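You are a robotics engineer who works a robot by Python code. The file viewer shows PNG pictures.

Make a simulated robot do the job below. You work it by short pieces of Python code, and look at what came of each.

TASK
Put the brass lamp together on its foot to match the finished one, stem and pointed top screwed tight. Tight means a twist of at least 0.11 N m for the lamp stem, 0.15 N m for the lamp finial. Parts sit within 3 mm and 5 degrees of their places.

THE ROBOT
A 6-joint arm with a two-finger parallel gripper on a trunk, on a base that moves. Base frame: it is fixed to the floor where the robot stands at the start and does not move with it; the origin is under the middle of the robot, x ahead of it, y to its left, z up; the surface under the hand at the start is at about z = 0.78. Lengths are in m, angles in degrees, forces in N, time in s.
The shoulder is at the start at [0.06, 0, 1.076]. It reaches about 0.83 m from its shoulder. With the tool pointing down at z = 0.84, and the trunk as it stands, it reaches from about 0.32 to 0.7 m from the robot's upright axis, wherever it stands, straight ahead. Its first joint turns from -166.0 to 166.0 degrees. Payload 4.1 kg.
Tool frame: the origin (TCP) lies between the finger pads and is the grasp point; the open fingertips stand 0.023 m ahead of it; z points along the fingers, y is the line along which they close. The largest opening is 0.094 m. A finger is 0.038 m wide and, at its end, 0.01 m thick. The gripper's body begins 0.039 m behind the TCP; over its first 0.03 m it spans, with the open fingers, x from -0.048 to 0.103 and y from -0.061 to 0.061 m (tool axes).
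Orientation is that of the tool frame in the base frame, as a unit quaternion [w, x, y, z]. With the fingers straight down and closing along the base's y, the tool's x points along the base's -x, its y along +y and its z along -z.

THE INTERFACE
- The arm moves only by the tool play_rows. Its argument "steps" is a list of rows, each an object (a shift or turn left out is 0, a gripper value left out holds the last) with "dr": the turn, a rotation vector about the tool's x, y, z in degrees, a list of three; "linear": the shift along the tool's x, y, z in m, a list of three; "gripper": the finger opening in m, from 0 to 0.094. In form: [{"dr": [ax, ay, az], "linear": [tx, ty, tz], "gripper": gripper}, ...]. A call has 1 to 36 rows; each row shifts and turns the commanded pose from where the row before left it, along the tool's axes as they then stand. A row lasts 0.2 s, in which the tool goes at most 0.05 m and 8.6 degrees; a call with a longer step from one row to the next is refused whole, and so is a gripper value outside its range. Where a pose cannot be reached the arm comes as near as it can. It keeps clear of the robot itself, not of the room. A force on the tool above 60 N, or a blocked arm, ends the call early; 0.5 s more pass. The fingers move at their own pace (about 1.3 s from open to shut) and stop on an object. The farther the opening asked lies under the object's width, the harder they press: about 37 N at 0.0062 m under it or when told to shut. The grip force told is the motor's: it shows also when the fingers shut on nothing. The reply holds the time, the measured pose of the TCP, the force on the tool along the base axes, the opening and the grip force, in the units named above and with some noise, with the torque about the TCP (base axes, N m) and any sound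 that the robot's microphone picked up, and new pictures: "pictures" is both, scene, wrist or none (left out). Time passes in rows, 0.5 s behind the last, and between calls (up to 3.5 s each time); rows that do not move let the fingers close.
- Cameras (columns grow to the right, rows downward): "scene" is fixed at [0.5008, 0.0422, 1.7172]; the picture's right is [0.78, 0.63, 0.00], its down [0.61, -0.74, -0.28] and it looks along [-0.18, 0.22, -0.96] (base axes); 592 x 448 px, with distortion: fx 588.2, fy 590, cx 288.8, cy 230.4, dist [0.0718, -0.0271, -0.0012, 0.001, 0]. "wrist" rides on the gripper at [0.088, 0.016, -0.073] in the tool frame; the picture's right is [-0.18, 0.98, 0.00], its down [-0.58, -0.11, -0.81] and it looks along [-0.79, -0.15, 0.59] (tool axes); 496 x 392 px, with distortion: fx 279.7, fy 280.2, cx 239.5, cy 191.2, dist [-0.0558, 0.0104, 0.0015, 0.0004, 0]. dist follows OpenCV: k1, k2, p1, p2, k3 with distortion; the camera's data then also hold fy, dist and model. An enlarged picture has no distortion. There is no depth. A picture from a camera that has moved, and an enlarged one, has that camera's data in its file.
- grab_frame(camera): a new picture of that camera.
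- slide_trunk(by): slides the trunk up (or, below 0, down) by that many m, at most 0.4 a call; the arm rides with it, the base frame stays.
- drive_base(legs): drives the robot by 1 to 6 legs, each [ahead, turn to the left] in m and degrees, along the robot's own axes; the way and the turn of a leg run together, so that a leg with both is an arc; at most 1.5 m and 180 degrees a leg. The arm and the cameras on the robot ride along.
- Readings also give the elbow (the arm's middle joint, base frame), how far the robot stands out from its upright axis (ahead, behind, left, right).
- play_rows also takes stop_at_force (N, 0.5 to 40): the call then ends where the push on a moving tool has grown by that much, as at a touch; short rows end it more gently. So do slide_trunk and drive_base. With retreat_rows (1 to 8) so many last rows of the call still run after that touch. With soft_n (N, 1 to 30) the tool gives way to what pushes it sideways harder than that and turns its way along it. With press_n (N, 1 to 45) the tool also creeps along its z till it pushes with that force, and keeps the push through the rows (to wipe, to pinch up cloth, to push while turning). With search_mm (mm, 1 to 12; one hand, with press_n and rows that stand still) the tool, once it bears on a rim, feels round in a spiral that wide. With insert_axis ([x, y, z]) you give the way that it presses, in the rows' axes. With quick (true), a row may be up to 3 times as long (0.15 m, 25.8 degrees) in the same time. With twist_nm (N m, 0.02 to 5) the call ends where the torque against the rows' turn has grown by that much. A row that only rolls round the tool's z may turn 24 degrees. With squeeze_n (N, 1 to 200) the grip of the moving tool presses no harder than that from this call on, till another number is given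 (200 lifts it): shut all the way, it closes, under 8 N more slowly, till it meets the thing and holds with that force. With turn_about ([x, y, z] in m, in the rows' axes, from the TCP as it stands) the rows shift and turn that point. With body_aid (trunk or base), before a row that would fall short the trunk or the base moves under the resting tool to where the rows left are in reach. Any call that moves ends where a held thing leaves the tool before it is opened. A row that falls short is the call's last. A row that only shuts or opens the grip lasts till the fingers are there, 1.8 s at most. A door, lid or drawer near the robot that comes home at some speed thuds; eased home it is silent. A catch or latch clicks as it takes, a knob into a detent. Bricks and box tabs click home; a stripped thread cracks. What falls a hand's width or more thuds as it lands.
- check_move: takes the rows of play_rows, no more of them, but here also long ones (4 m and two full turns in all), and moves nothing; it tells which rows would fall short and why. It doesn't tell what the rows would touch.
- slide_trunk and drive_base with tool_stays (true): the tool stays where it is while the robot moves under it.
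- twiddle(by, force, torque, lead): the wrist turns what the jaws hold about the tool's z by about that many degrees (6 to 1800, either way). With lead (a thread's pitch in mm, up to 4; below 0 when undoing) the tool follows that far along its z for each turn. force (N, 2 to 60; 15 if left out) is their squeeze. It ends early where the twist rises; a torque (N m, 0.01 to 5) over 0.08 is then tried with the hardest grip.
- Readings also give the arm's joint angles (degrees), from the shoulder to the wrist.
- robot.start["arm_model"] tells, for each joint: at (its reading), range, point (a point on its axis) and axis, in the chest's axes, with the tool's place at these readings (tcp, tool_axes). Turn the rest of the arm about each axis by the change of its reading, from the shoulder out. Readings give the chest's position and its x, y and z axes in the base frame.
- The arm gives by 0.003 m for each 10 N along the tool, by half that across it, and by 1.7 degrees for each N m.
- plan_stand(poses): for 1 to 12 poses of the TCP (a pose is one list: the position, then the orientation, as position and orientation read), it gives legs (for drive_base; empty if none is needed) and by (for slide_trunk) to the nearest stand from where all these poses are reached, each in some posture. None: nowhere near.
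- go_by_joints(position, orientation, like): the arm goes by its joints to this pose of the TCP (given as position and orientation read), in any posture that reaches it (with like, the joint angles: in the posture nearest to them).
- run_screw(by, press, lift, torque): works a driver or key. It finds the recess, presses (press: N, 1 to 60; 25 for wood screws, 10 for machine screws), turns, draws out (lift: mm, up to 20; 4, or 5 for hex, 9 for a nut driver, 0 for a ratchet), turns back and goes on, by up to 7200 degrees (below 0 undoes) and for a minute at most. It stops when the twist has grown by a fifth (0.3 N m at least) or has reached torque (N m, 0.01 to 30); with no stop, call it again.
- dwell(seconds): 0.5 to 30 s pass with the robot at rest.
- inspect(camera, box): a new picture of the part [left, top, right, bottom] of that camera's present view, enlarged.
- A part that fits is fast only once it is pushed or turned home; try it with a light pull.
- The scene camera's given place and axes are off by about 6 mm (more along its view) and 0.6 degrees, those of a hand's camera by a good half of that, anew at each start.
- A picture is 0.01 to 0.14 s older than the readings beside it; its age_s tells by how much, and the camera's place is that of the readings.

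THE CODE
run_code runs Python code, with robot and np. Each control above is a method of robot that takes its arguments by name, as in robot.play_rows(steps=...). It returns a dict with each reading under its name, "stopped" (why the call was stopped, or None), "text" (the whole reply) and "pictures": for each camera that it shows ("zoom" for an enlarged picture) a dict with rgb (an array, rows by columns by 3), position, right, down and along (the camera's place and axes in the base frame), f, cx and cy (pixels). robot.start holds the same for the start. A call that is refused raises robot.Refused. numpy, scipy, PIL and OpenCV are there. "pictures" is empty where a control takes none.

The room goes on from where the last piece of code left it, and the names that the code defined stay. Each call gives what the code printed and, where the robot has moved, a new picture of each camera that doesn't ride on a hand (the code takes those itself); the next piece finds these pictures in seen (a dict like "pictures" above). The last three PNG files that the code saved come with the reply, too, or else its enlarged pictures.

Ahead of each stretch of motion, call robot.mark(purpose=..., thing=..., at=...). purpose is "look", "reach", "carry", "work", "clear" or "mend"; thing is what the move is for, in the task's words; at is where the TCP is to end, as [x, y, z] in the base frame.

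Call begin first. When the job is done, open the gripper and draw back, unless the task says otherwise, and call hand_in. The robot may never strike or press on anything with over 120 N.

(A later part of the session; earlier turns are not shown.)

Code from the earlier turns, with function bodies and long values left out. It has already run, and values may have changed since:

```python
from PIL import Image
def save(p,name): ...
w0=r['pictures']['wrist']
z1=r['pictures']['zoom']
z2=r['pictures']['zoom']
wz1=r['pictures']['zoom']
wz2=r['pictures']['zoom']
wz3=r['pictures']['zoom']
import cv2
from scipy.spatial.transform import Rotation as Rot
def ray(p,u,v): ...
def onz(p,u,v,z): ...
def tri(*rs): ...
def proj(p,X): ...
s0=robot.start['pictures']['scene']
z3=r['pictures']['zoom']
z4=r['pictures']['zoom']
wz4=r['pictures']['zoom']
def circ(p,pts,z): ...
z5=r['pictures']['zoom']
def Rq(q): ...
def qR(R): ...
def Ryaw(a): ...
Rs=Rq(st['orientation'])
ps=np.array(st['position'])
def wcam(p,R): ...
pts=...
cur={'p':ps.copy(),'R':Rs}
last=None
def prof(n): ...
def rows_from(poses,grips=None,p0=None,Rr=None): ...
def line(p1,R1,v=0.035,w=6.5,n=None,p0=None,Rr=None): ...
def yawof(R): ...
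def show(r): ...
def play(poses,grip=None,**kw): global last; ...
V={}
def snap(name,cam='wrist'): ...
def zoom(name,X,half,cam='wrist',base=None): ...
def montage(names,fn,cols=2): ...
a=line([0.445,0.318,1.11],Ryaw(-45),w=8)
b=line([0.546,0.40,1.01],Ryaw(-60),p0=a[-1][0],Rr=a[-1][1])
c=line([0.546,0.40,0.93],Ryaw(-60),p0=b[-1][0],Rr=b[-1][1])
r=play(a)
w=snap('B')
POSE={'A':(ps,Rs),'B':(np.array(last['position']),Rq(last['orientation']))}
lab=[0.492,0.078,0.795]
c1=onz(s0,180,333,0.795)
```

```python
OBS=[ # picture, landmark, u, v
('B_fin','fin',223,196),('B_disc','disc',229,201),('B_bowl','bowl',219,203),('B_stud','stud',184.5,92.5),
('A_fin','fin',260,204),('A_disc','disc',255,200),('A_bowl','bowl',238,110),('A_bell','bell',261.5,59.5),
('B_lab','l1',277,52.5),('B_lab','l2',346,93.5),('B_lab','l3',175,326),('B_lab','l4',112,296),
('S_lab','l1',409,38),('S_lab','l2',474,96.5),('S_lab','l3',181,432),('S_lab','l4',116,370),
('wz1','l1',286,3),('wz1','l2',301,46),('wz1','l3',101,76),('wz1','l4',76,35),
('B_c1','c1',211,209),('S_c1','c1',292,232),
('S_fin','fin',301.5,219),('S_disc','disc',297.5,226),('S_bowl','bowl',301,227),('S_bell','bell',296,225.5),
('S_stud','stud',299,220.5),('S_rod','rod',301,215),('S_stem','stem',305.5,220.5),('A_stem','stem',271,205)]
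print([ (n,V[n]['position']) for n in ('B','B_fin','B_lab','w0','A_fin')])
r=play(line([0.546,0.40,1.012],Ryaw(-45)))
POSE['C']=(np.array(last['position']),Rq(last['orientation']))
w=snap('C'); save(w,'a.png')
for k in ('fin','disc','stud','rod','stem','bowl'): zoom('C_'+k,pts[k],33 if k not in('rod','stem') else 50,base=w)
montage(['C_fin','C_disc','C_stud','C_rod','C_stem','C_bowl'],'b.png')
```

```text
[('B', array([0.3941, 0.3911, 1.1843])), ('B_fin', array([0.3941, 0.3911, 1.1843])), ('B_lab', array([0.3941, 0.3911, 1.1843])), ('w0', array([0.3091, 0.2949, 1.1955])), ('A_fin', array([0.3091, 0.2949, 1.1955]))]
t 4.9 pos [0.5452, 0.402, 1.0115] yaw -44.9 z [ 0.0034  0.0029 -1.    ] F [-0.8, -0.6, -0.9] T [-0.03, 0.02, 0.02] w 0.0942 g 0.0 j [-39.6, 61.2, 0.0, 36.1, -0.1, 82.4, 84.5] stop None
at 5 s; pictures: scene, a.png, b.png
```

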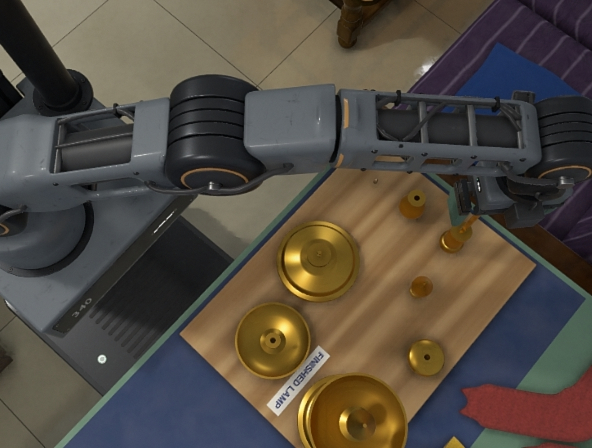

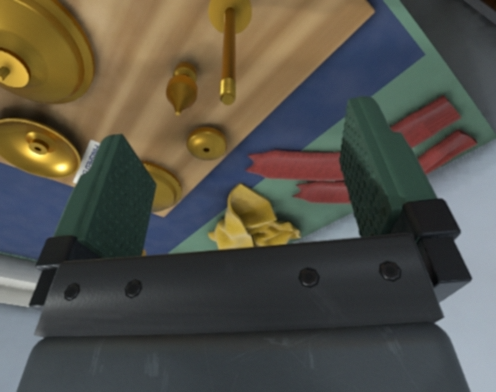

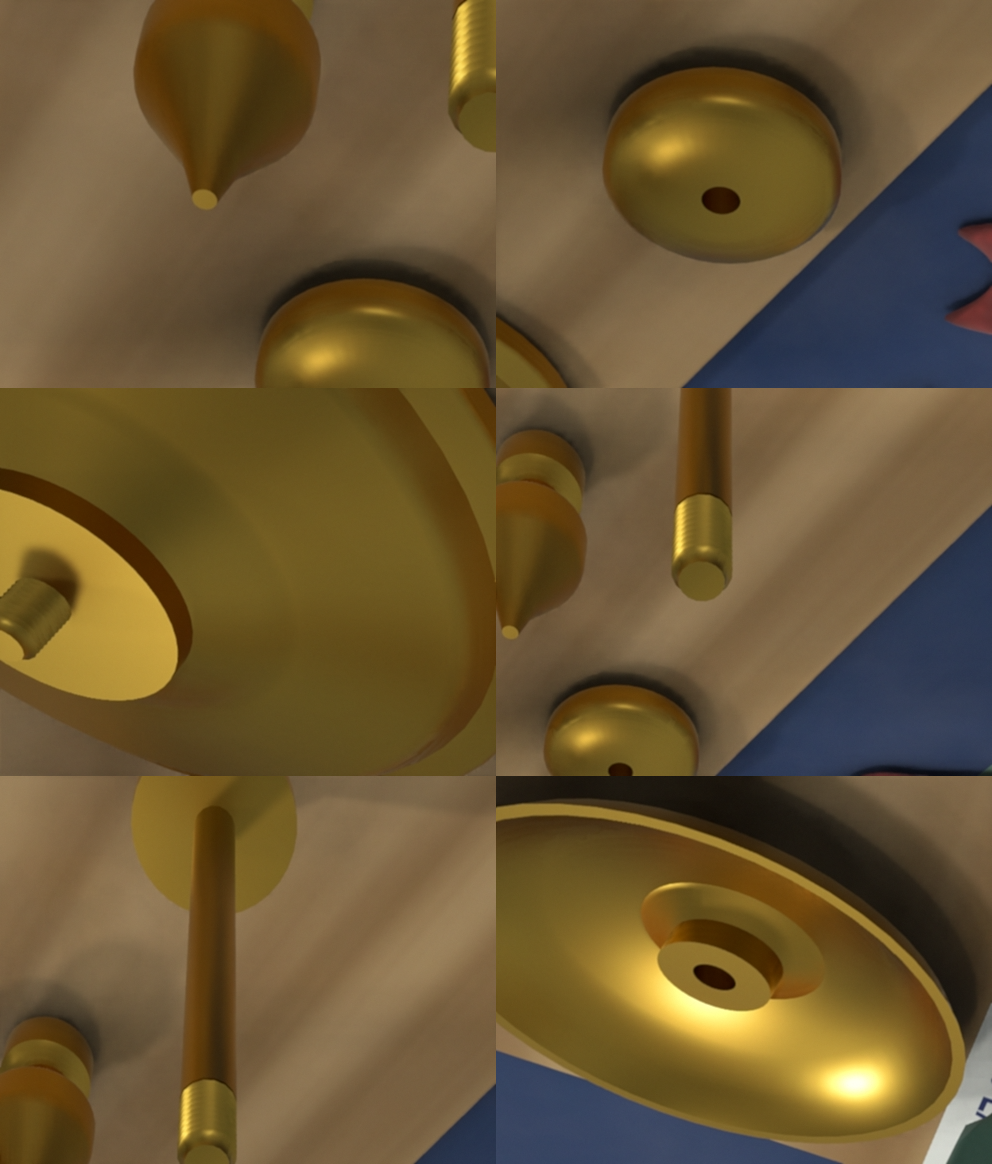

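```python
from scipy.optimize import least_squares
for n,k in (('w0','A'),('B','B'),('C','C')):
    p,R=POSE[k]; print(R.inv().apply(V[n]['position']-p), R.inv().apply(np.array([V[n]['right'],V[n]['along']])).ravel())
OBS+=[('C_fin','fin',204.5,199),('C_disc','disc',225,200),('C_rod','rod',205.5,192.5),('C_stem','stem',214.5,51),('C_bowl','bowl',218,201),('C_stud','stud',4,256)]
def corr(p,x,pe=None):
    A=np.array([p['right'],p['down'],p['along']]); sc=p['position'][2]>1.6
    e=x[:6] if sc else x[6:12]
    q=dict(p); B=Rot.from_rotvec(e[3:]).as_matrix().T@A
    q['position']=p['position']+A.T@e[:3]
    if pe is not None:
        q['position']=q['position']+pe[:3]; B=Rot.from_rotvec(pe[3:]).apply(B)
    q['right'],q['down'],q['along']=B
    return q
def pj(q,X):
    if 'dist' in q: return proj(q,X)[0]
    d=X-q['position']; z=d@q['along']
    return np.array([q['cx']+q['f']*(d@q['right'])/z,q['cy']+q['f']*(d@q['down'])/z])
VERT=[('rod','stem')]; FLAT=[['l1','l2','l3','l4','c1']]
def BA(verbose=True,sp=0.0003,sr=0.0007):
    global CAL,L,PE
    names=sorted({o[1] for o in OBS}); 
    keyf=lambda n: tuple(np.round(V[n]['position'],4))
    keys=sorted({keyf(o[0]) for o in OBS if V[o[0]]['position'][2]<1.6})
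    X0=[]
    for n in names:
        rs=[ray(V[o[0]],o[2],o[3]) for o in OBS if o[1]==n]
        X0.append(tri(*rs)[0] if len(rs)>1 else rs[0][0]+rs[0][1]*0.2)
    x0=np.r_[np.zeros(12),np.ravel(X0),np.zeros(6*len(keys))]; N=len(names)
    def res(x):
        P=dict(zip(names,x[12:12+3*N].reshape(-1,3))); E=dict(zip(keys,x[12+3*N:].reshape(-1,6))); out=[]
        for n,l,u,v in OBS:
            p=V[n]; sc=p['position'][2]>1.6
            sg=(0.3/588 if sc else 0.25/280)*p['f']
            out+=list((pj(corr(p,x,E.get(keyf(n))),P[l])-[u,v])/sg)
        out+=list(x[:3]/[.006,.006,.01])+list(x[3:6]/0.01)+list(x[6:9]/0.003)+list(x[9:12]/0.006)
        for e in E.values(): out+=list(e[:3]/sp)+list(e[3:]/sr)
        for a,b in VERT: out+=list((P[a]-P[b])[:2]/0.0002)
        for g in FLAT:
            zs=np.array([P[a][2] for a in g]); out+=list((zs-zs.mean())/0.0006)
        return np.array(out)
    s=least_squares(res,x0,x_scale=0.001); C=np.linalg.inv(s.jac.T@s.jac); sd=np.sqrt(np.diag(C))
    CAL=s.x[:12]; L=dict(zip(names,s.x[12:12+3*N].reshape(-1,3))); PE=dict(zip(keys,s.x[12+3*N:].reshape(-1,6)))
    if verbose:
        print('cost',2*s.cost,'n',len(s.fun)-len(x0)); print('cal',CAL,'\n sd',sd[:12])
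        for i,n in enumerate(names): print(n,L[n],sd[12+3*i:15+3*i])
        print([(o[0],o[1],s.fun[2*i:2*i+2].round(1).tolist()) for i,o in enumerate(OBS) if np.abs(s.fun[2*i:2*i+2]).max()>1.5])
BA()
```

```text
[ 0.0871  0.0173 -0.0743] [-0.1834  0.983  -0.003  -0.7933 -0.1463  0.591 ]
[ 0.0858  0.0159 -0.0753] [-0.1832  0.9831  0.0021 -0.7929 -0.1491  0.5908]
[ 0.0863  0.0154 -0.0726] [-0.1829  0.9832  0.     -0.7933 -0.1476  0.5906]
cost 21.464366024880356 n 43
cal [-0.0016 -0.001  -0.0158  0.0099 -0.0066 -0.0081  0.0016 -0.0044 -0.0035
  0.0065  0.0024  0.0033] 
 sd [0.0036 0.0037 0.0035 0.0039 0.004  0.0037 0.0012 0.0025 0.002  0.0027
 0.003  0.0025]
bell [0.4508 0.4132 0.8456] [0.0011 0.0012 0.0035]
bowl [0.415  0.0978 0.8064] [0.001  0.001  0.0033]
c1 [0.2932 0.0122 0.7903] [0.0015 0.0014 0.0035]
disc [0.6126 0.2297 0.8096] [0.0008 0.0009 0.0033]
fin [0.5417 0.3072 0.8645] [0.0008 0.0008 0.0032]
l1 [0.4741 0.1395 0.7905] [0.0009 0.0009 0.0034]
l2 [0.4979 0.138  0.7905] [0.0009 0.0009 0.0035]
l3 [0.4929 0.0179 0.7907] [0.0011 0.0011 0.0035]
l4 [0.4689 0.0191 0.7906] [0.0011 0.0011 0.0035]
rod [0.5361 0.408  0.9655] [0.001 0.001 0.003]
stem [0.536  0.4079 0.8574] [0.001  0.001  0.0032]
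stud [0.3884 0.2435 0.8508] [0.0009 0.001  0.0031]
[]
at 5 s; pictures: none, as the robot has not moved
```

```python
am=robot.start['arm_model']
def FK(r):
    j=np.array(r['joint angles'])-np.array(am['at']); p=np.array(am['tcp']); R=Rot.from_matrix(np.array(am['tool_axes']).T)
    for i in range(6,-1,-1):
        ax=np.array(am['axis'][i]); 
        if np.linalg.norm(ax)<0.5: continue
        Q=Rot.from_rotvec(ax/np.linalg.norm(ax)*np.radians(j[i])); c=np.array(am['point'][i]); p=c+Q.apply(p-c); R=Q*R
    A=np.array(r['chest axes']).T
    return np.array(r['chest position'])+A@p, Rot.from_matrix(A)*R
print(FK(last)[0],last['position'],cur['p'],V['C']['position']-POSE['C'][1].apply([0.088,0.016,-0.073]))
print(FK({'joint angles':[-39.7, 25.0, 0.0, 80.8, -0.1, 73.9, 84.7],'chest position':[0.0001, 0.0002, 1.0762],'chest axes':np.eye(3)})[0],POSE['B'][0],V['B']['position']-POSE['B'][1].apply([0.088,0.016,-0.073]))
print(last['text'])
V['C_fl']=robot.inspect(camera='wrist',box=[60,120,180,215])['pictures']['zoom']
V['C_fr']=robot.inspect(camera='wrist',box=[310,85,430,180])['pictures']['zoom']
def big(n,s=2,g=1.0):
    a=np.asarray(V[n]['rgb']).astype(np.uint8); a=(255*(a/255.)**g).astype(np.uint8)
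    return cv2.resize(a,None,fx=s,fy=s,interpolation=cv2.INTER_CUBIC)
Image.fromarray(big('C_fl',2,0.7)).save('a.png');Image.fromarray(big('C_fr',2,0.7)).save('b.png')
```

```text
[0.5463 0.4018 1.0109] [0.5452, 0.402, 1.0115] [0.546 0.4   1.012] [0.546  0.4003 1.0111]
[0.4447 0.3189 1.11  ] [0.4439 0.3193 1.1091] [0.4454 0.3177 1.1114]
clock: 4.9
position: [0.5452, 0.402, 1.0115]
orientation: [0.001, 0.382, 0.924, 0.002]
wrist_force: [-0.8, -0.6, -0.9]
ft_torque: [-0.03, 0.02, 0.02]
width: 0.0942
grasp_force: 0.0
joint angles: [-39.6, 61.2, 0.0, 36.1, -0.1, 82.4, 84.5]
elbow: [0.2822, 0.1843, 1.1997]
joints allow a turn about the tool's z of: [80.0, -250.0]
trunk travel left (down, up): [-0.506, 0.084]
robot x, y, heading: [-0.0022, -0.001, 0.1]
stands out: [0.603, 0.255, 0.503, 0.268]
chest position: [0.0002, 0.0003, 1.0762]
chest axes: [[1.0, 0.0, -0.0001], [0.0, 1.0, -0.0003], [0.0001, 0.0003, 1.0]]
at 5 s; pictures: a.png, b.png
```

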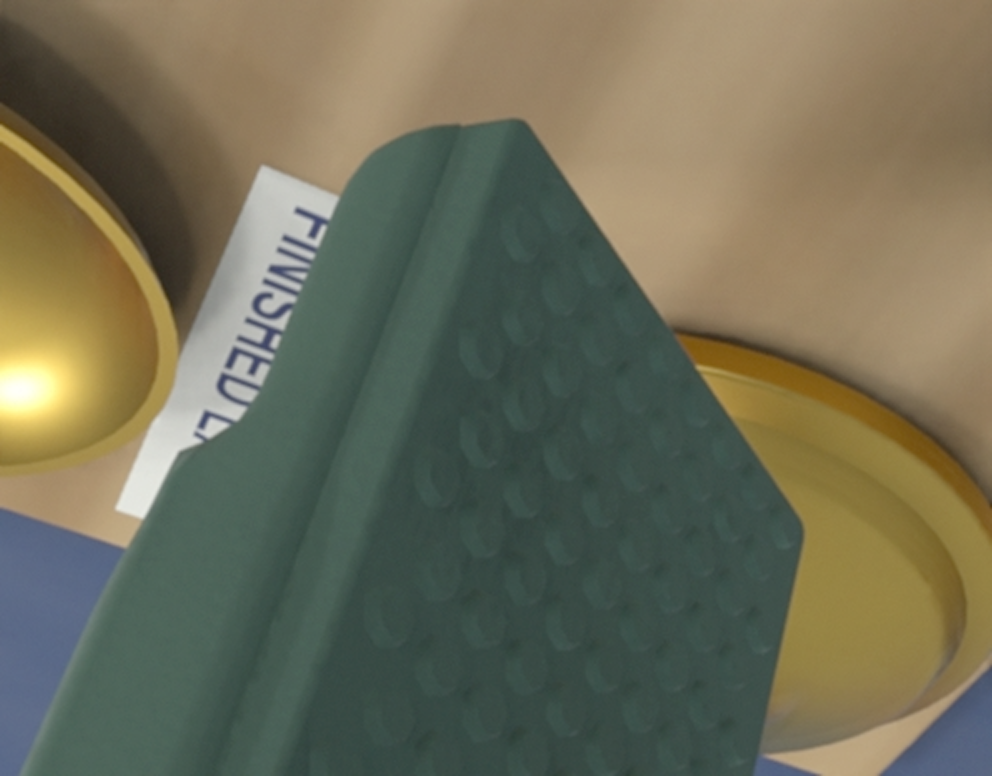

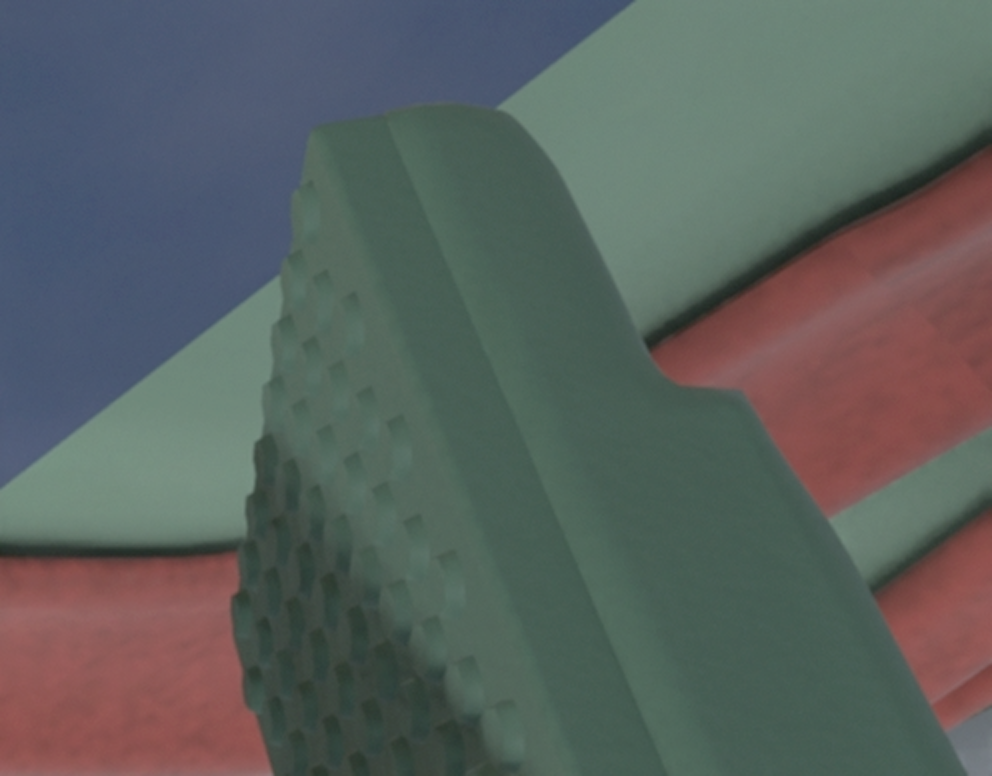

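```python
camR=np.array([[-0.1831,0.9831,0.0],[0,0,0],[-0.7932,-0.1477,0.5908]]); camR[1]=np.cross(camR[2],camR[0]); camR/=np.linalg.norm(camR,axis=1)[:,None]
camp=np.array([0.0875,0.016,-0.0733])
def tcam(p,cal=None):
    q=dict(p); q['position']=camp; q['right'],q['down'],q['along']=camR
    return corr(q,CAL if cal is None else cal)
FO=[('C_fl',(1,-1),523/2-.25,119/2-.25),('C_fl',(-1,-1),805/2-.25,527/2-.25),('C_fr',(1,1),312/2-.25,130/2-.25),('C_fr',(-1,1),234/2,590/2)]
for cal in (np.zeros(12),CAL):
    print([onz(tcam(V[n],cal),u,v,0.023) for n,s,u,v in FO])
def res(x):
    cal=np.r_[np.zeros(6),x[:6]]; out=[]
    for (n,s,u,v),sg in zip(FO,(1.5,1.5,1.5,5)):
        out+=list((pj(tcam(V[n],cal),np.array([s[0]*x[6],s[1]*x[7],x[8]]))-[u,v])/sg)
    return np.r_[out,x[:3]/0.003,x[3:6]/0.006,(x[6]-0.0185)/0.002,(x[7]-0.0476)/0.0005,(x[8]-0.023)/0.0005]
s=least_squares(res,np.r_[np.zeros(6),0.019,0.0475,0.023],x_scale=0.001); print(s.x,s.fun, np.sqrt(np.diag(np.linalg.inv(s.jac.T@s.jac))))
OBS+=[('C_fl','l1',131,82.3),('C_fl','l4',57.8,254.5)]
BA(sp=0.0006,sr=0.001)
```

```text
[array([ 0.0122, -0.0528,  0.023 ]), array([-0.0265, -0.0529,  0.023 ]), array([0.0123, 0.0469, 0.023 ]), array([-0.0221,  0.0465,  0.023 ])]
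[array([ 0.0195, -0.0481,  0.023 ]), array([-0.0181, -0.0481,  0.023 ]), array([0.0192, 0.0495, 0.023 ]), array([-0.0143,  0.049 ,  0.023 ])]
[ 0.001  -0.0048  0.      0.0025  0.0026  0.0042  0.0182  0.0477  0.0229] [ 0.3073  0.6892 -0.3309 -1.079  -0.0531 -0.7517  0.1441  3.542   0.3499
 -1.5841  0.0051  0.4193  0.441   0.6963 -0.1592  0.129  -0.2135] [0.0008 0.0008 0.0013 0.0051 0.0052 0.0025 0.0002 0.0005 0.0005]
cost 18.928041136727366 n 47
cal [-0.0016 -0.0007 -0.0139  0.0099 -0.006  -0.0068  0.0014 -0.0037 -0.0028
  0.0058  0.0016  0.0042] 
 sd [0.0036 0.0037 0.004  0.0039 0.0041 0.0042 0.0015 0.0026 0.0021 0.0028
 0.0034 0.0029]
bell [0.4515 0.4123 0.8467] [0.0015 0.0016 0.0038]
bowl [0.4154 0.0981 0.8079] [0.0014 0.0014 0.0037]
c1 [0.2939 0.0129 0.7918] [0.002  0.002  0.0039]
disc [0.6125 0.2291 0.811 ] [0.0012 0.0013 0.0037]
fin [0.5419 0.3065 0.8657] [0.0012 0.0012 0.0034]
l1 [0.4743 0.1395 0.7921] [0.0013 0.0013 0.0038]
l2 [0.4981 0.138  0.792 ] [0.0013 0.0013 0.0038]
l3 [0.4929 0.0183 0.7923] [0.0015 0.0017 0.0039]
l4 [0.469  0.0195 0.7921] [0.0015 0.0017 0.0039]
rod [0.5365 0.407  0.9662] [0.0013 0.0015 0.0031]
stem [0.5364 0.4069 0.8585] [0.0013 0.0015 0.0035]
stud [0.389  0.2432 0.8521] [0.0014 0.0013 0.0034]
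[]
at 5 s; pictures: none, as the robot has not moved
```

```python
FO=[('C_fl',(1,-1),523/2-.25,119/2-.25),('C_fl',(-1,-1),805/2-.25,527/2-.25),('C_fr',(1,1),312/2-.25,130/2-.25)]
def BA(verbose=True,sp=0.0006,sr=0.001):
    global CAL,L,PE
    names=sorted({o[1] for o in OBS}); 
    keyf=lambda n: tuple(np.round(V[n]['position'],4))
    keys=sorted({keyf(o[0]) for o in OBS if V[o[0]]['position'][2]<1.6})
    X0=[]
    for n in names:
        rs=[ray(V[o[0]],o[2],o[3]) for o in OBS if o[1]==n]
        X0.append(tri(*rs)[0] if len({tuple(r[0]) for r in rs})>1 else rs[0][0]+rs[0][1]*0.2)
    x0=np.r_[np.zeros(12),np.ravel(X0),np.zeros(6*len(keys)),0.019,0.0477,0.023]; N=len(names)
    def res(x):
        P=dict(zip(names,x[12:12+3*N].reshape(-1,3))); E=dict(zip(keys,x[12+3*N:-3].reshape(-1,6))); out=[]
        for n,l,u,v in OBS:
            p=V[n]; sc=p['position'][2]>1.6
            sg=(0.25/588 if sc else 0.2/280)*p['f']
            out+=list((pj(corr(p,x,E.get(keyf(n))),P[l])-[u,v])/sg)
        for n,s,u,v in FO: out+=list((pj(tcam(V[n],x),np.array([s[0]*x[-3],s[1]*x[-2],x[-1]]))-[u,v])/1.5)
        out+=[(x[-3]-0.0188)/0.0005,(x[-2]-0.0477)/0.0005,(x[-1]-0.023)/0.0005]
        out+=list(x[:3]/[.006,.006,.01])+list(x[3:6]/0.01)+list(x[6:9]/0.003)+list(x[9:12]/0.006)
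        for e in E.values(): out+=list(e[:3]/sp)+list(e[3:]/sr)
        for a,b in VERT: out+=list((P[a]-P[b])[:2]/0.0002)
        for g in FLAT:
            zs=np.array([P[a][2] for a in g]); out+=list((zs-zs.mean())/0.0006)
        return np.array(out)
    s=least_squares(res,x0,x_scale=0.001); C=np.linalg.inv(s.jac.T@s.jac); sd=np.sqrt(np.diag(C))
    CAL=s.x[:12]; L=dict(zip(names,s.x[12:12+3*N].reshape(-1,3))); PE=dict(zip(keys,s.x[12+3*N:-3].reshape(-1,6)))
    if verbose:
        print('cost',2*s.cost,'n',len(s.fun)-len(x0)); print('cal',CAL,'\n sd',sd[:12],s.x[-3:])
        for i,n in enumerate(names): print(n,L[n],sd[12+3*i:15+3*i])
        print([(o[0],o[1],s.fun[2*i:2*i+2].round(1).tolist()) for i,o in enumerate(OBS) if np.abs(s.fun[2*i:2*i+2]).max()>1.5])
        print([e[:3] for e in PE.values()])
BA()
def cc(n): 
    p=V[n]; return corr(p,CAL,PE.get(tuple(np.round(p['position'],4))))
def onaxis(n,u,v,xy):
    o,d=ray(cc(n),u,v); t=((np.array(xy)[:2]-o[:2])@d[:2])/(d[:2]@d[:2]); X=o+t*d
    return X[2], float(np.cross(d[:2]/np.linalg.norm(d[:2]),X[:2]-np.array(xy)[:2]))
for z in (0.835,0.84,0.845): print('foot top',circ(cc('B_stud'),[(97,30),(130,115),(220,165),(293,90),(275,0)],z))
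print('rod dia',onaxis('C_rod',177,160,L['rod']),onaxis('C_rod',237,160,L['rod']),onaxis('C_rod',181,90,L['rod']),onaxis('C_rod',235.5,90,L['rod']))
```

```text
cost 25.11021728280765 n 53
cal [-0.0008  0.001  -0.0119  0.0103 -0.0068 -0.009   0.001  -0.0044 -0.0013
  0.0055  0.0032  0.0025] 
 sd [0.0033 0.0034 0.003  0.0036 0.0036 0.0027 0.0003 0.0005 0.0011 0.0023
 0.0023 0.0016] [0.0186 0.0481 0.023 ]
bell [0.4517 0.4114 0.846 ] [0.0008 0.0008 0.0018]
bowl [0.4163 0.0976 0.8073] [0.0009 0.0012 0.0017]
c1 [0.2953 0.0124 0.7911] [0.0014 0.0016 0.0019]
disc [0.6127 0.2289 0.8103] [0.0009 0.001  0.0018]
fin [0.5422 0.306  0.8648] [0.0007 0.0007 0.0014]
l1 [0.475  0.1392 0.7915] [0.0009 0.0011 0.0018]
l2 [0.4988 0.1377 0.7914] [0.0009 0.0011 0.0019]
l3 [0.4939 0.0182 0.7917] [0.0011 0.0015 0.0019]
l4 [0.47   0.0193 0.7914] [0.001  0.0015 0.0019]
rod [0.5366 0.4063 0.9651] [0.0007 0.0007 0.0011]
stem [0.5365 0.4062 0.8576] [0.0007 0.0007 0.0015]
stud [0.3897 0.2425 0.8513] [0.0008 0.0008 0.0014]
[]
[array([-0.0002, -0.0003, -0.0004]), array([ 0.0003,  0.0003, -0.0004]), array([-0.0001,  0.0001,  0.0008])]
foot top (array([0.3894, 0.2425, 0.835 ]), np.float64(0.0196), 0.00044)
foot top (array([0.3894, 0.2447, 0.84  ]), np.float64(0.0193), 0.00043)
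foot top (array([0.3895, 0.2469, 0.845 ]), np.float64(0.019), 0.00043)
rod dia (np.float64(0.958529123941555), -0.0038379502763711496) (np.float64(0.9579476944076099), 0.004106426351818062) (np.float64(0.9417301595300515), -0.003820528153788167) (np.float64(0.9410504027979589), 0.0039110068166333)
at 5 s; pictures: none, as the robot has not moved
```

```python
tg=np.r_[L['rod'][:2],0.937]
robot.mark(purpose='reach',thing='lamp stem',at=tg.tolist())
a=line(tg,Ryaw(-45),n=7)
p0=cur['p'].copy()
a=[(np.r_[p0[:2]+(tg-p0)[:2]*min(1,(i+1)/4),p[2]],R) for i,(p,R) in enumerate(a)]
r=play(a,grip=[0.07,0.06,0.05,0.04,0.03,0.024,None])
w=snap('D'); save(w,'a.png')
zoom('D_rod',L['rod'],45,base=cc('D')); zoom('D_stem',L['stem'],45,base=cc('D')); zoom('D_fin',L['fin'],33,base=cc('D'))
zoom('D_base',np.r_[L['stem'][:2],0.80],45,base=cc('D'))
montage(['D_rod','D_stem','D_fin','D_base'],'b.png')
for n,k in (('D_rod','rod'),('D_stem','stem'),('D_fin','fin')): print(pj(cc(n),L[k]))
def tcp_from_cam(n):
    p=V[n]; A=np.array([p['right'],p['down'],p['along']]); R=Rot.from_matrix(A.T@camR); return p['position']-R.apply(camp),R
print(tcp_from_cam('D')[0],FK(last)[0],cur['p'])
```

```text
t 6.6 pos [0.5348, 0.4063, 0.9367] yaw -44.9 z [ 0.0045  0.0003 -1.    ] F [0.2, -0.2, 0.1] T [0.0, -0.02, 0.01] w 0.024 g 0.0 j [-40.6, 62.8, 0.0, 45.7, -0.1, 71.4, 85.5] stop None
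[250.1753 191.6942]
[248.228  195.1309]
[248.8771 196.7881]
[0.5351 0.4065 0.9375] [0.5352 0.4068 0.9371] [0.5366 0.4063 0.937 ]
at 7 s; pictures: scene, a.png, b.png
```

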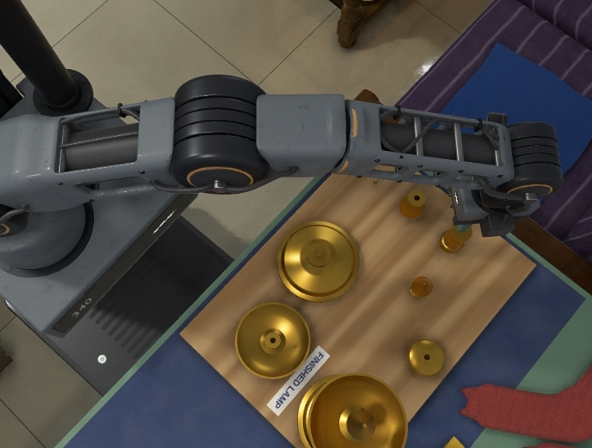

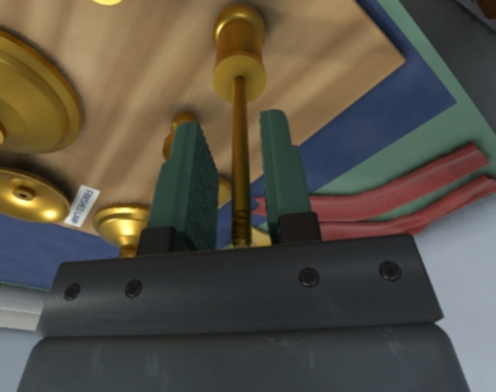

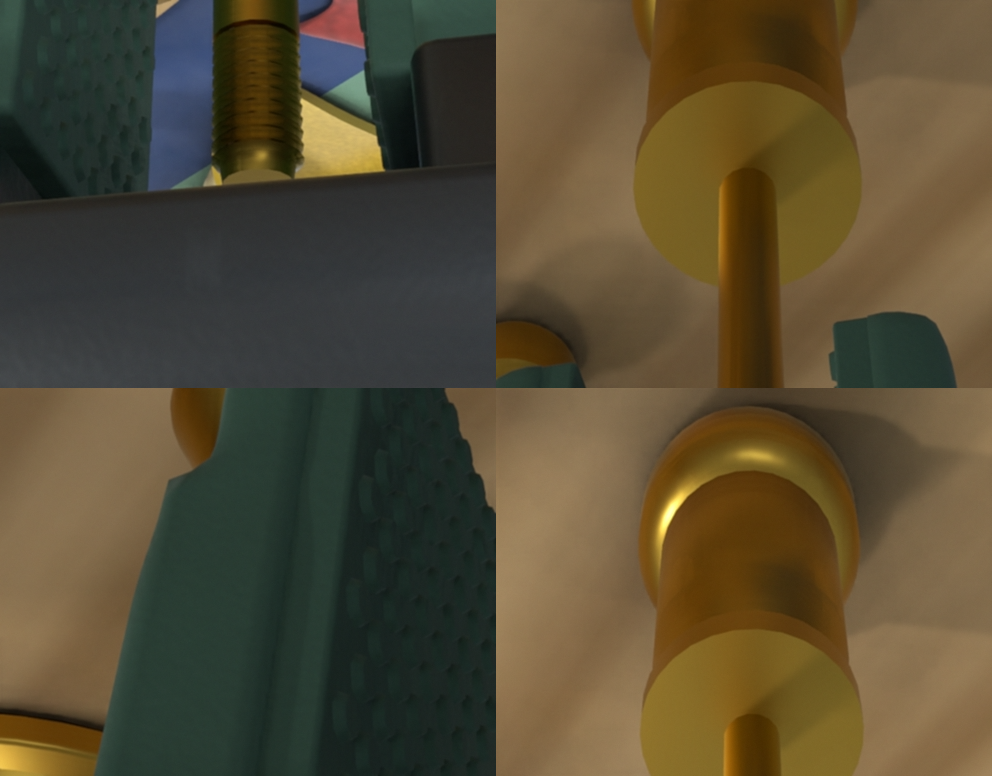

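```python
from scipy.ndimage import map_coordinates, gaussian_filter
def edgefit(n,cam,c,r,angs=None,span=6,it=3,draw=None):
    # refine a level circle (centre c, radius r) to colour edges
    im=gaussian_filter(np.asarray(V[n]['rgb']).astype(float),(1,1,0)); H,W=im.shape[:2]; c=np.array(c,float)
    angs=np.arange(0,360,4) if angs is None else np.array(angs)
    for k in range(it):
        P=[];U=[]
        for a in np.radians(angs):
            d=np.array([np.cos(a),np.sin(a),0]); u=pj(cam,c+r*d); t=pj(cam,c+r*np.array([np.cos(a+.01),np.sin(a+.01),0]))-u
            nr=np.array([t[1],-t[0]]); nr/=np.linalg.norm(nr)
            s=np.arange(-span,span+.01,0.25) if k==0 else np.arange(-3.5,3.51,0.25); Q=u+s[:,None]*nr
            if Q.min()<1 or Q[:,0].max()>W-2 or Q[:,1].max()>H-2: continue
            v=np.stack([map_coordinates(im[...,ch],[Q[:,1],Q[:,0]],order=1) for ch in range(3)],1)
            g=gaussian_filter(np.linalg.norm(np.gradient(v,axis=0),axis=1),2); i=g.argmax()
            if g[i]<0.6 or i in(0,len(s)-1): continue
            U.append(Q[i]); P.append(onz(cam,*Q[i],c[2])[:2])
        P=np.array(P)
        s=least_squares(lambda x:np.linalg.norm(P-x[:2],axis=1)-x[2],np.r_[c[:2],r],loss='cauchy',f_scale=0.00015 if k else 0.0004,x_scale=0.001)
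        c[:2]=s.x[:2]; r=s.x[2]
    if draw is not None:
        a=np.asarray(V[n]['rgb']).astype(np.uint8).copy()
        for u,e in zip(U,s.fun): cv2.circle(a,tuple(np.round(u).astype(int).tolist()),1,(0,255,0) if abs(e)<0.0003 else (255,0,0),-1)
        cv2.circle(a,tuple(np.round(pj(cam,c)).astype(int).tolist()),2,(0,255,255),-1); draw.append(a)
    return c,round(r,5),pj(cam,c),int((np.abs(s.fun)<0.0003).sum())
dr=[]
OBS=[o for o in OBS if o[1]!='stem']
for n in ('S_stem','A_stem','C_stem','D_stem'):
    e=edgefit(n,cc(n),L['stem'],0.0163,span=9,draw=dr); print(n,e); OBS.append((n,'stem',*e[2]))
montage(dr,'a.png')
zoom('D_lab',lab,33,base=cc('D')); zoom('D_bowl',L['bowl'],33,base=cc('D'))
V['D_c2']=robot.inspect(camera='wrist',box=[365,28,448,94])['pictures']['zoom']
V['S_c2']=robot.inspect(camera='scene',box=[485,228,585,304])['pictures']['zoom']
V['D_f']=robot.inspect(camera='wrist',box=[170,100,290,195])['pictures']['zoom']
montage(['D_lab','D_bowl','D_c2','S_c2'],'b.png'); Image.fromarray(big('D_f',2,0.7)).save('c.png')
```

```text
S_stem (array([0.5365, 0.4055, 0.8576]), np.float64(0.01671), array([304.2251, 221.9854]), 48)
A_stem (array([0.5369, 0.4064, 0.8576]), np.float64(0.01599), array([271.2569, 206.7218]), 75)
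C_stem (array([0.5364, 0.4059, 0.8576]), np.float64(0.01607), array([213.987 ,  52.2746]), 51)
D_stem (array([0.5367, 0.4066, 0.8576]), np.float64(0.01604), array([251.1671, 193.5766]), 79)
at 7 s; pictures: a.png, b.png, c.png
```

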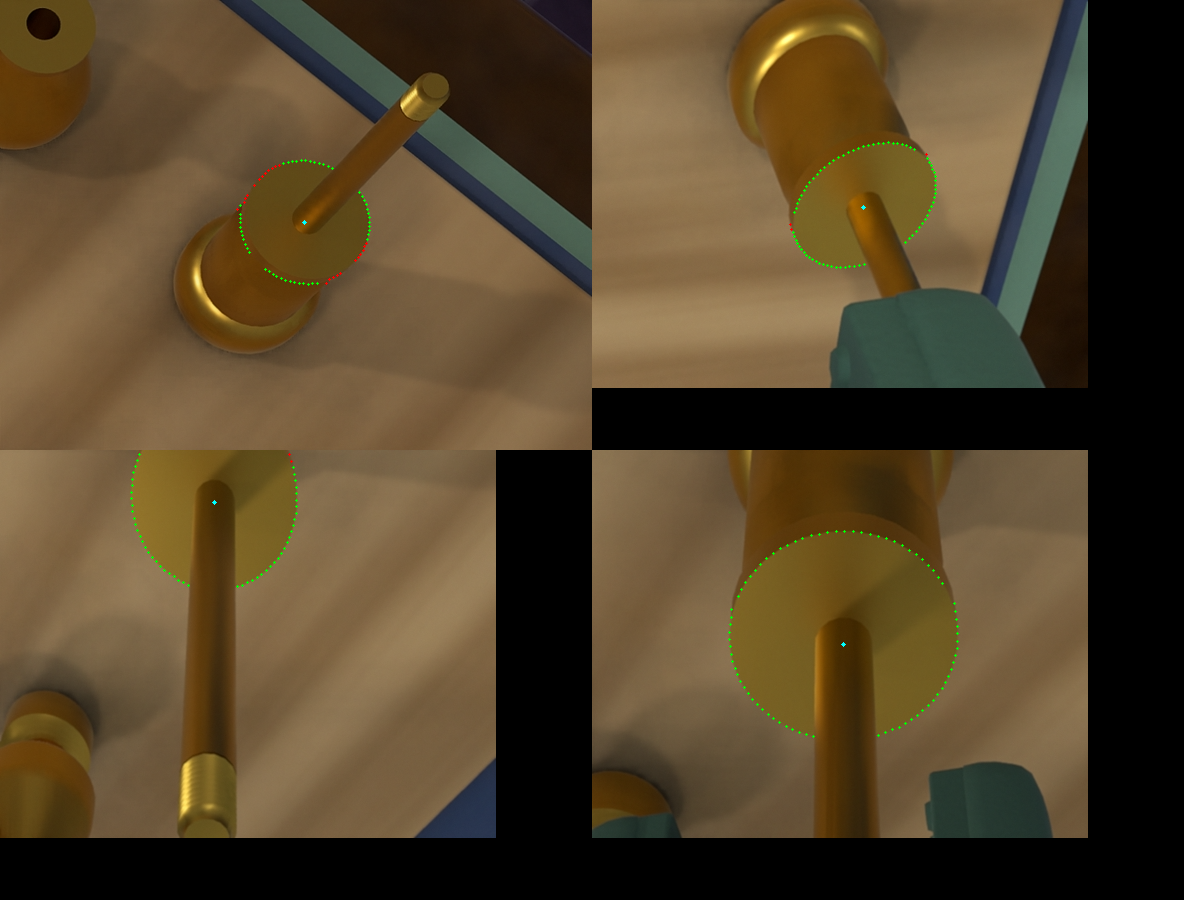

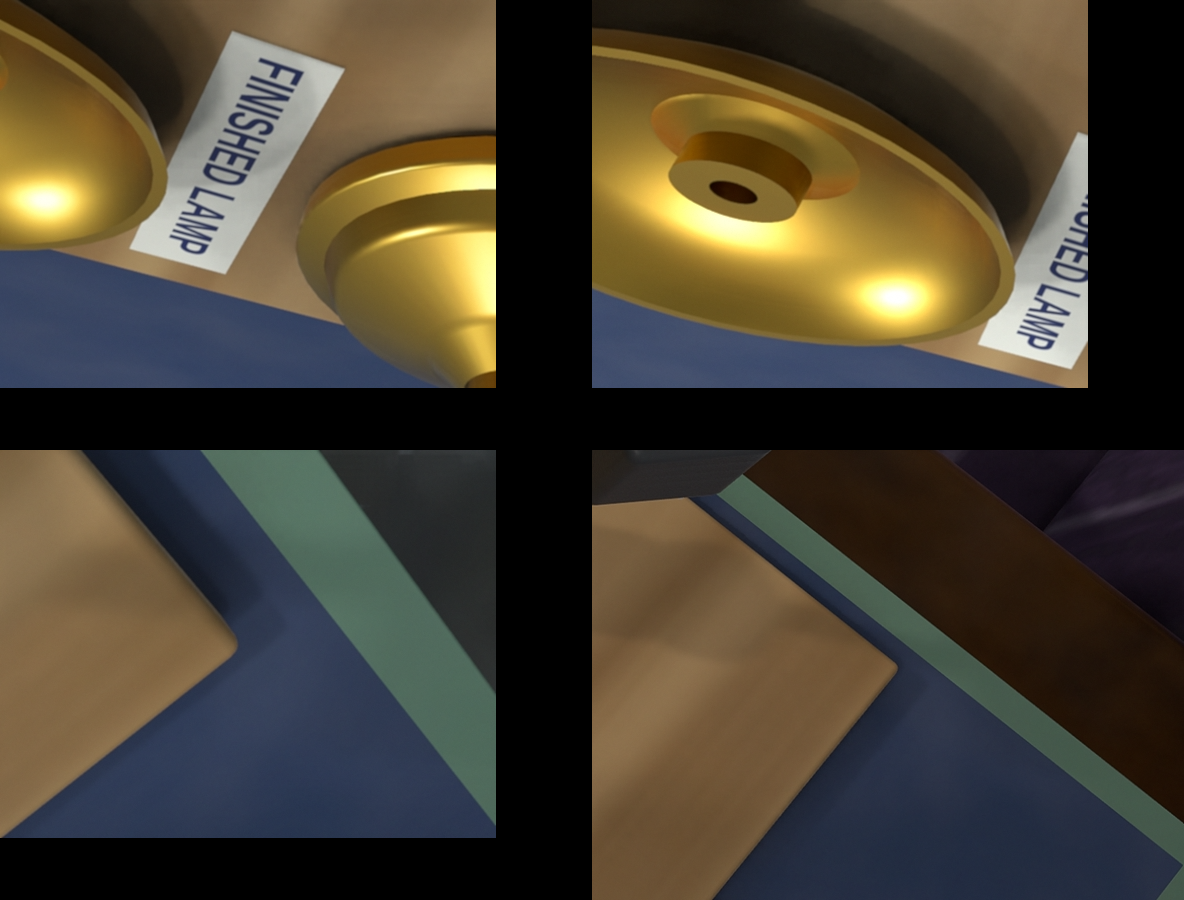

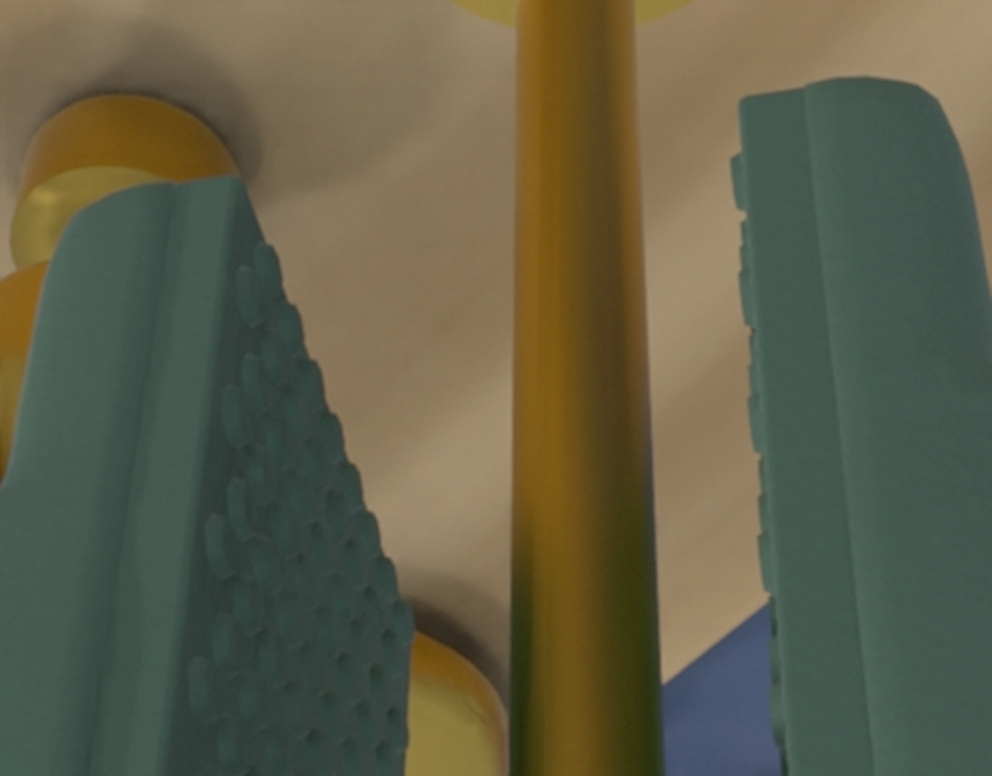

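```python
OBS=[o for o in OBS if o[0]!='S_stem']+[('S_stem','stem',305.5,220.5)]
OBS+=[('D_lab','l1',232.5,31),('D_lab','l2',344.5,69),('D_lab','l3',225,274),('D_lab','l4',129.5,248.5),('D_bowl','bowl',141,192),('D_c2','c2',237,197),('S_c2','c2',306,217)]
FLAT=[['l1','l2','l3','l4','c1','c2']]
BA()
def intool(n,X):
    c=cc(n); t=tcam(V[n]); A=np.array([c[k] for k in('right','down','along')]); B=np.array([t[k] for k in('right','down','along')])
    return t['position']+B.T@(A@(X-c['position']))
print(intool('D',L['rod']),intool('D',L['stem']))
print([onz(tcam(V['D_f']),u/2,v/2,0.023) for u,v in((238,175),(740,98))])
```

```text
cost 34.65443088724942 n 67
cal [-0.0012  0.0036 -0.0139  0.0132 -0.0065 -0.0119  0.0007 -0.0042 -0.0015
  0.0064  0.0053  0.0036] 
 sd [0.0025 0.0031 0.0025 0.0033 0.0027 0.0023 0.0003 0.0005 0.0011 0.002
 0.0021 0.0015] [0.0186 0.0482 0.023 ]
bell [0.4513 0.4119 0.8466] [0.0007 0.0008 0.0015]
bowl [0.4167 0.0976 0.8059] [0.0009 0.001  0.0013]
c1 [0.2954 0.0118 0.7892] [0.0012 0.0014 0.0014]
c2 [0.6631 0.4665 0.7891] [0.001  0.0009 0.0014]
disc [0.6132 0.2296 0.8097] [0.0008 0.0009 0.0014]
fin [0.5424 0.3066 0.8645] [0.0006 0.0007 0.0011]
l1 [0.4754 0.1394 0.7902] [0.0008 0.0009 0.0013]
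l2 [0.4993 0.1379 0.79  ] [0.0008 0.0009 0.0014]
l3 [0.4945 0.0181 0.7898] [0.001  0.0013 0.0015]
l4 [0.4705 0.0192 0.7898] [0.001  0.0013 0.0015]
rod [0.5365 0.4069 0.9653] [0.0006 0.0007 0.001 ]
stem [0.5364 0.4068 0.8585] [0.0006 0.0007 0.0012]
stud [0.3898 0.2427 0.8503] [0.0007 0.0008 0.0011]
[('wz1', 'l1', [-1.6, 0.1])]
[array([-0.0002, -0.0004, -0.0003]), array([ 0.0002,  0.0003, -0.0006]), array([-0.0001, -0.0001,  0.0002]), array([0.0001, 0.0003, 0.0006])]
[-0.0007  0.0015 -0.0275] [-0.0006  0.0012  0.0794]
[array([ 0.0187, -0.0131,  0.023 ]), array([0.0186, 0.0131, 0.023 ])]
at 7 s; pictures: none, as the robot has not moved
```

```python
tg=cur['p']+cur['R'].apply([-0.0007,0.0014,0])
r=play([(tg,cur['R'])]*3,grip=[None,0.0,None],squeeze_n=37)
print(r['text'])
w=snap('E'); zoom('E_stem',L['stem'],45,base=cc('E')); dr=[]
print(edgefit('E_stem',tcam(V['E_stem']),[0,0,0.0794],0.016,span=9,draw=dr))
print(edgefit('D_stem',tcam(V['D_stem']),[-0.0006,0.0012,0.0794],0.016,span=9))
montage(['E']+dr,'a.png')
```

```text
t 7.9 pos [0.537, 0.4066, 0.9373] yaw -44.9 z [ 0.0029 -0.0034 -1.    ] F [0.0, -0.7, -0.5] T [-0.02, 0.06, 0.06] w 0.0076 g 36.9 j [-40.5, 63.5, 0.0, 44.3, -0.2, 72.2, 85.4] stop None
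clock: 7.9
position: [0.537, 0.4066, 0.9373]
orientation: [0.002, 0.382, 0.924, -0.001]
wrist_force: [0.0, -0.7, -0.5]
mean force: [-0.72, -0.97, -0.33]
ft_torque: [-0.02, 0.06, 0.06]
width: 0.0076
grasp_force: 36.9
joint angles: [-40.5, 63.5, 0.0, 44.3, -0.2, 72.2, 85.4]
elbow: [0.286, 0.1926, 1.1834]
joints allow a turn about the tool's z of: [80.0, -250.0]
trunk travel left (down, up): [-0.506, 0.084]
robot x, y, heading: [-0.0022, -0.001, 0.1]
stands out: [0.59, 0.255, 0.509, 0.268]
chest position: [0.0001, 0.0001, 1.0762]
chest axes: [[1.0, 0.0, 0.0], [0.0, 1.0, -0.0001], [0.0, 0.0001, 1.0]]
(array([ 0.0006, -0.    ,  0.0794]), np.float64(0.01597), array([249.2821, 199.552 ]), 78)
(array([-0.0007,  0.0012,  0.0794]), np.float64(0.016), array([251.2221, 193.4411]), 79)
at 8 s; pictures: scene, a.png
```

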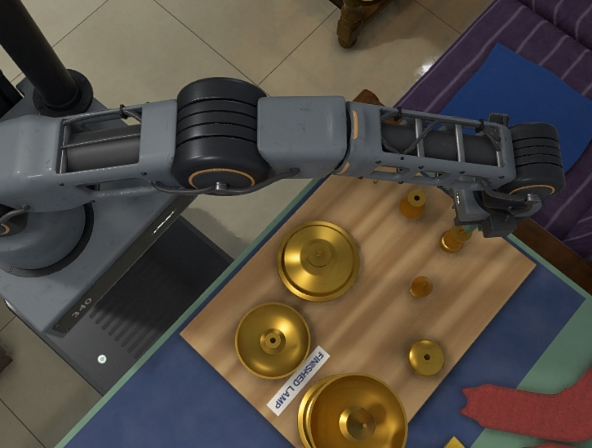

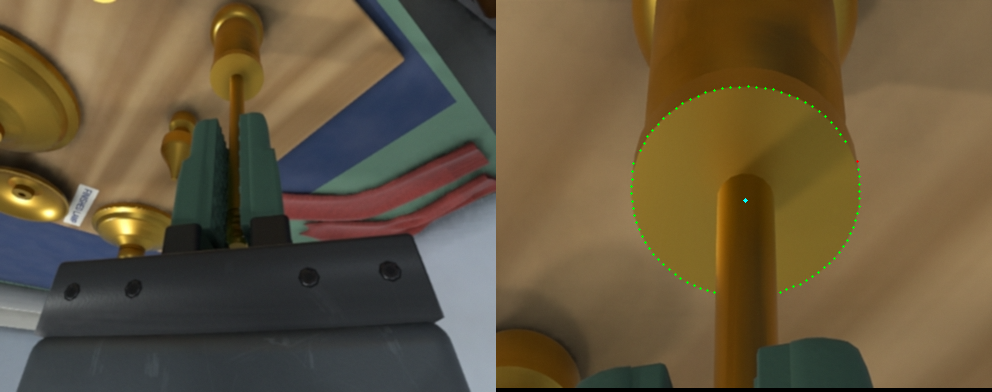

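```python
from scipy.interpolate import BSpline
def path(ctrl,R1,v=0.04,w=8.0,n=None,rs=(0.0,1.0)):
    P=np.array([cur['p']]+[np.array(c,float) for c in ctrl]); k=min(2,len(P)-1)
    kn=np.r_[np.zeros(k),np.linspace(0,1,len(P)-k+1),np.ones(k)]
    Q=BSpline(kn,P,k)(np.linspace(0,1,600)); s=np.r_[0,np.cumsum(np.linalg.norm(np.diff(Q,axis=0),axis=1))]
    rv=(cur['R'].inv()*R1).as_rotvec()
    for m in ([n] if n else range(3,37)):
        out=[]
        for i,f in enumerate(prof(m)):
            t=np.clip(((i+1)/m-rs[0])/(rs[1]-rs[0]),0,1); g=t-0.6*np.sin(2*np.pi*t)/(2*np.pi)
            out.append((np.array([np.interp(f*s[-1],s,Q[:,a]) for a in range(3)]),cur['R']*Rot.from_rotvec(rv*g)))
        rw=rows_from(out)
        if max(np.linalg.norm(x['linear']) for x in rw)<=v and max(np.linalg.norm(x['dr']) for x in rw)<=w: break
    return out
sx,sy=L['stud'][:2]; p0=cur['p']
a=path([[p0[0],p0[1],1.035],[sx,sy,1.04],[sx,sy,1.012]],Ryaw(40),rs=(0.12,0.95))
print(len(a),np.array([p for p,_ in a]))
print(robot.check_move(steps=rows_from(a))['text'])
robot.mark(purpose='carry',thing='lamp stem',at=[sx,sy,0.992])
r=play(a)
w=snap('F'); save(w,'a.png')
zoom('F_stem',cur['p']-[0,0,0.0794],45,base=cc('F')); dr=[]
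print(edgefit('F_stem',tcam(V['F_stem']),[0,0,0.0794],0.016,span=9,draw=dr))
for k in ('fin','bell','disc'): zoom('F_'+k,L[k],33,base=cc('F')); print(k,pj(cc('F_'+k),L[k]))
V['F_foot']=robot.inspect(camera='wrist',box=[145,0,325,142])['pictures']['zoom']
montage(dr+['F_foot','F_fin','F_bell','F_disc'],'b.png')
print(tcp_from_cam('F')[0],FK(last)[0],cur['p'])
```

```text
21 [[0.538  0.4068 0.9399]
 [0.538  0.4067 0.9438]
 [0.5377 0.4064 0.9496]
 [0.5371 0.4058 0.9579]
 [0.5357 0.4042 0.969 ]
 [0.5326 0.4008 0.983 ]
 [0.5269 0.3945 0.9986]
 [0.5175 0.384  1.0137]
 [0.5044 0.3695 1.0257]
 [0.4889 0.3524 1.0333]
 [0.4724 0.3341 1.0369]
 [0.456  0.3161 1.0377]
 [0.4407 0.299  1.0375]
 [0.4268 0.2837 1.0363]
 [0.4149 0.2705 1.0343]
 [0.4053 0.2599 1.0312]
 [0.3981 0.2519 1.0274]
 [0.3934 0.2467 1.0229]
 [0.3909 0.244  1.0185]
 [0.39   0.2429 1.0149]
 [0.3898 0.2427 1.012 ]]
every row is in reach
t 12.6 pos [0.3903, 0.2442, 1.0122] yaw 40.0 z [-0.0019 -0.0007 -1.    ] F [-0.5, -0.4, -4.5] T [0.0, -0.02, 0.01] w 0.0076 g 37.1 j [-36.5, 16.2, 0.0, 111.3, 0.1, 52.5, -3.5] stop None
(array([0.0006, 0.0001, 0.0794]), np.float64(0.01596), array([258.4466, 199.6043]), 73)
fin [250.2399 192.1421]
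bell [246.7572 196.5563]
disc [253.6933 197.5331]
[0.3904 0.2443 1.0119] [0.3906 0.2448 1.0125] [0.3898 0.2427 1.012 ]
at 13 s; pictures: scene, a.png, b.png
```

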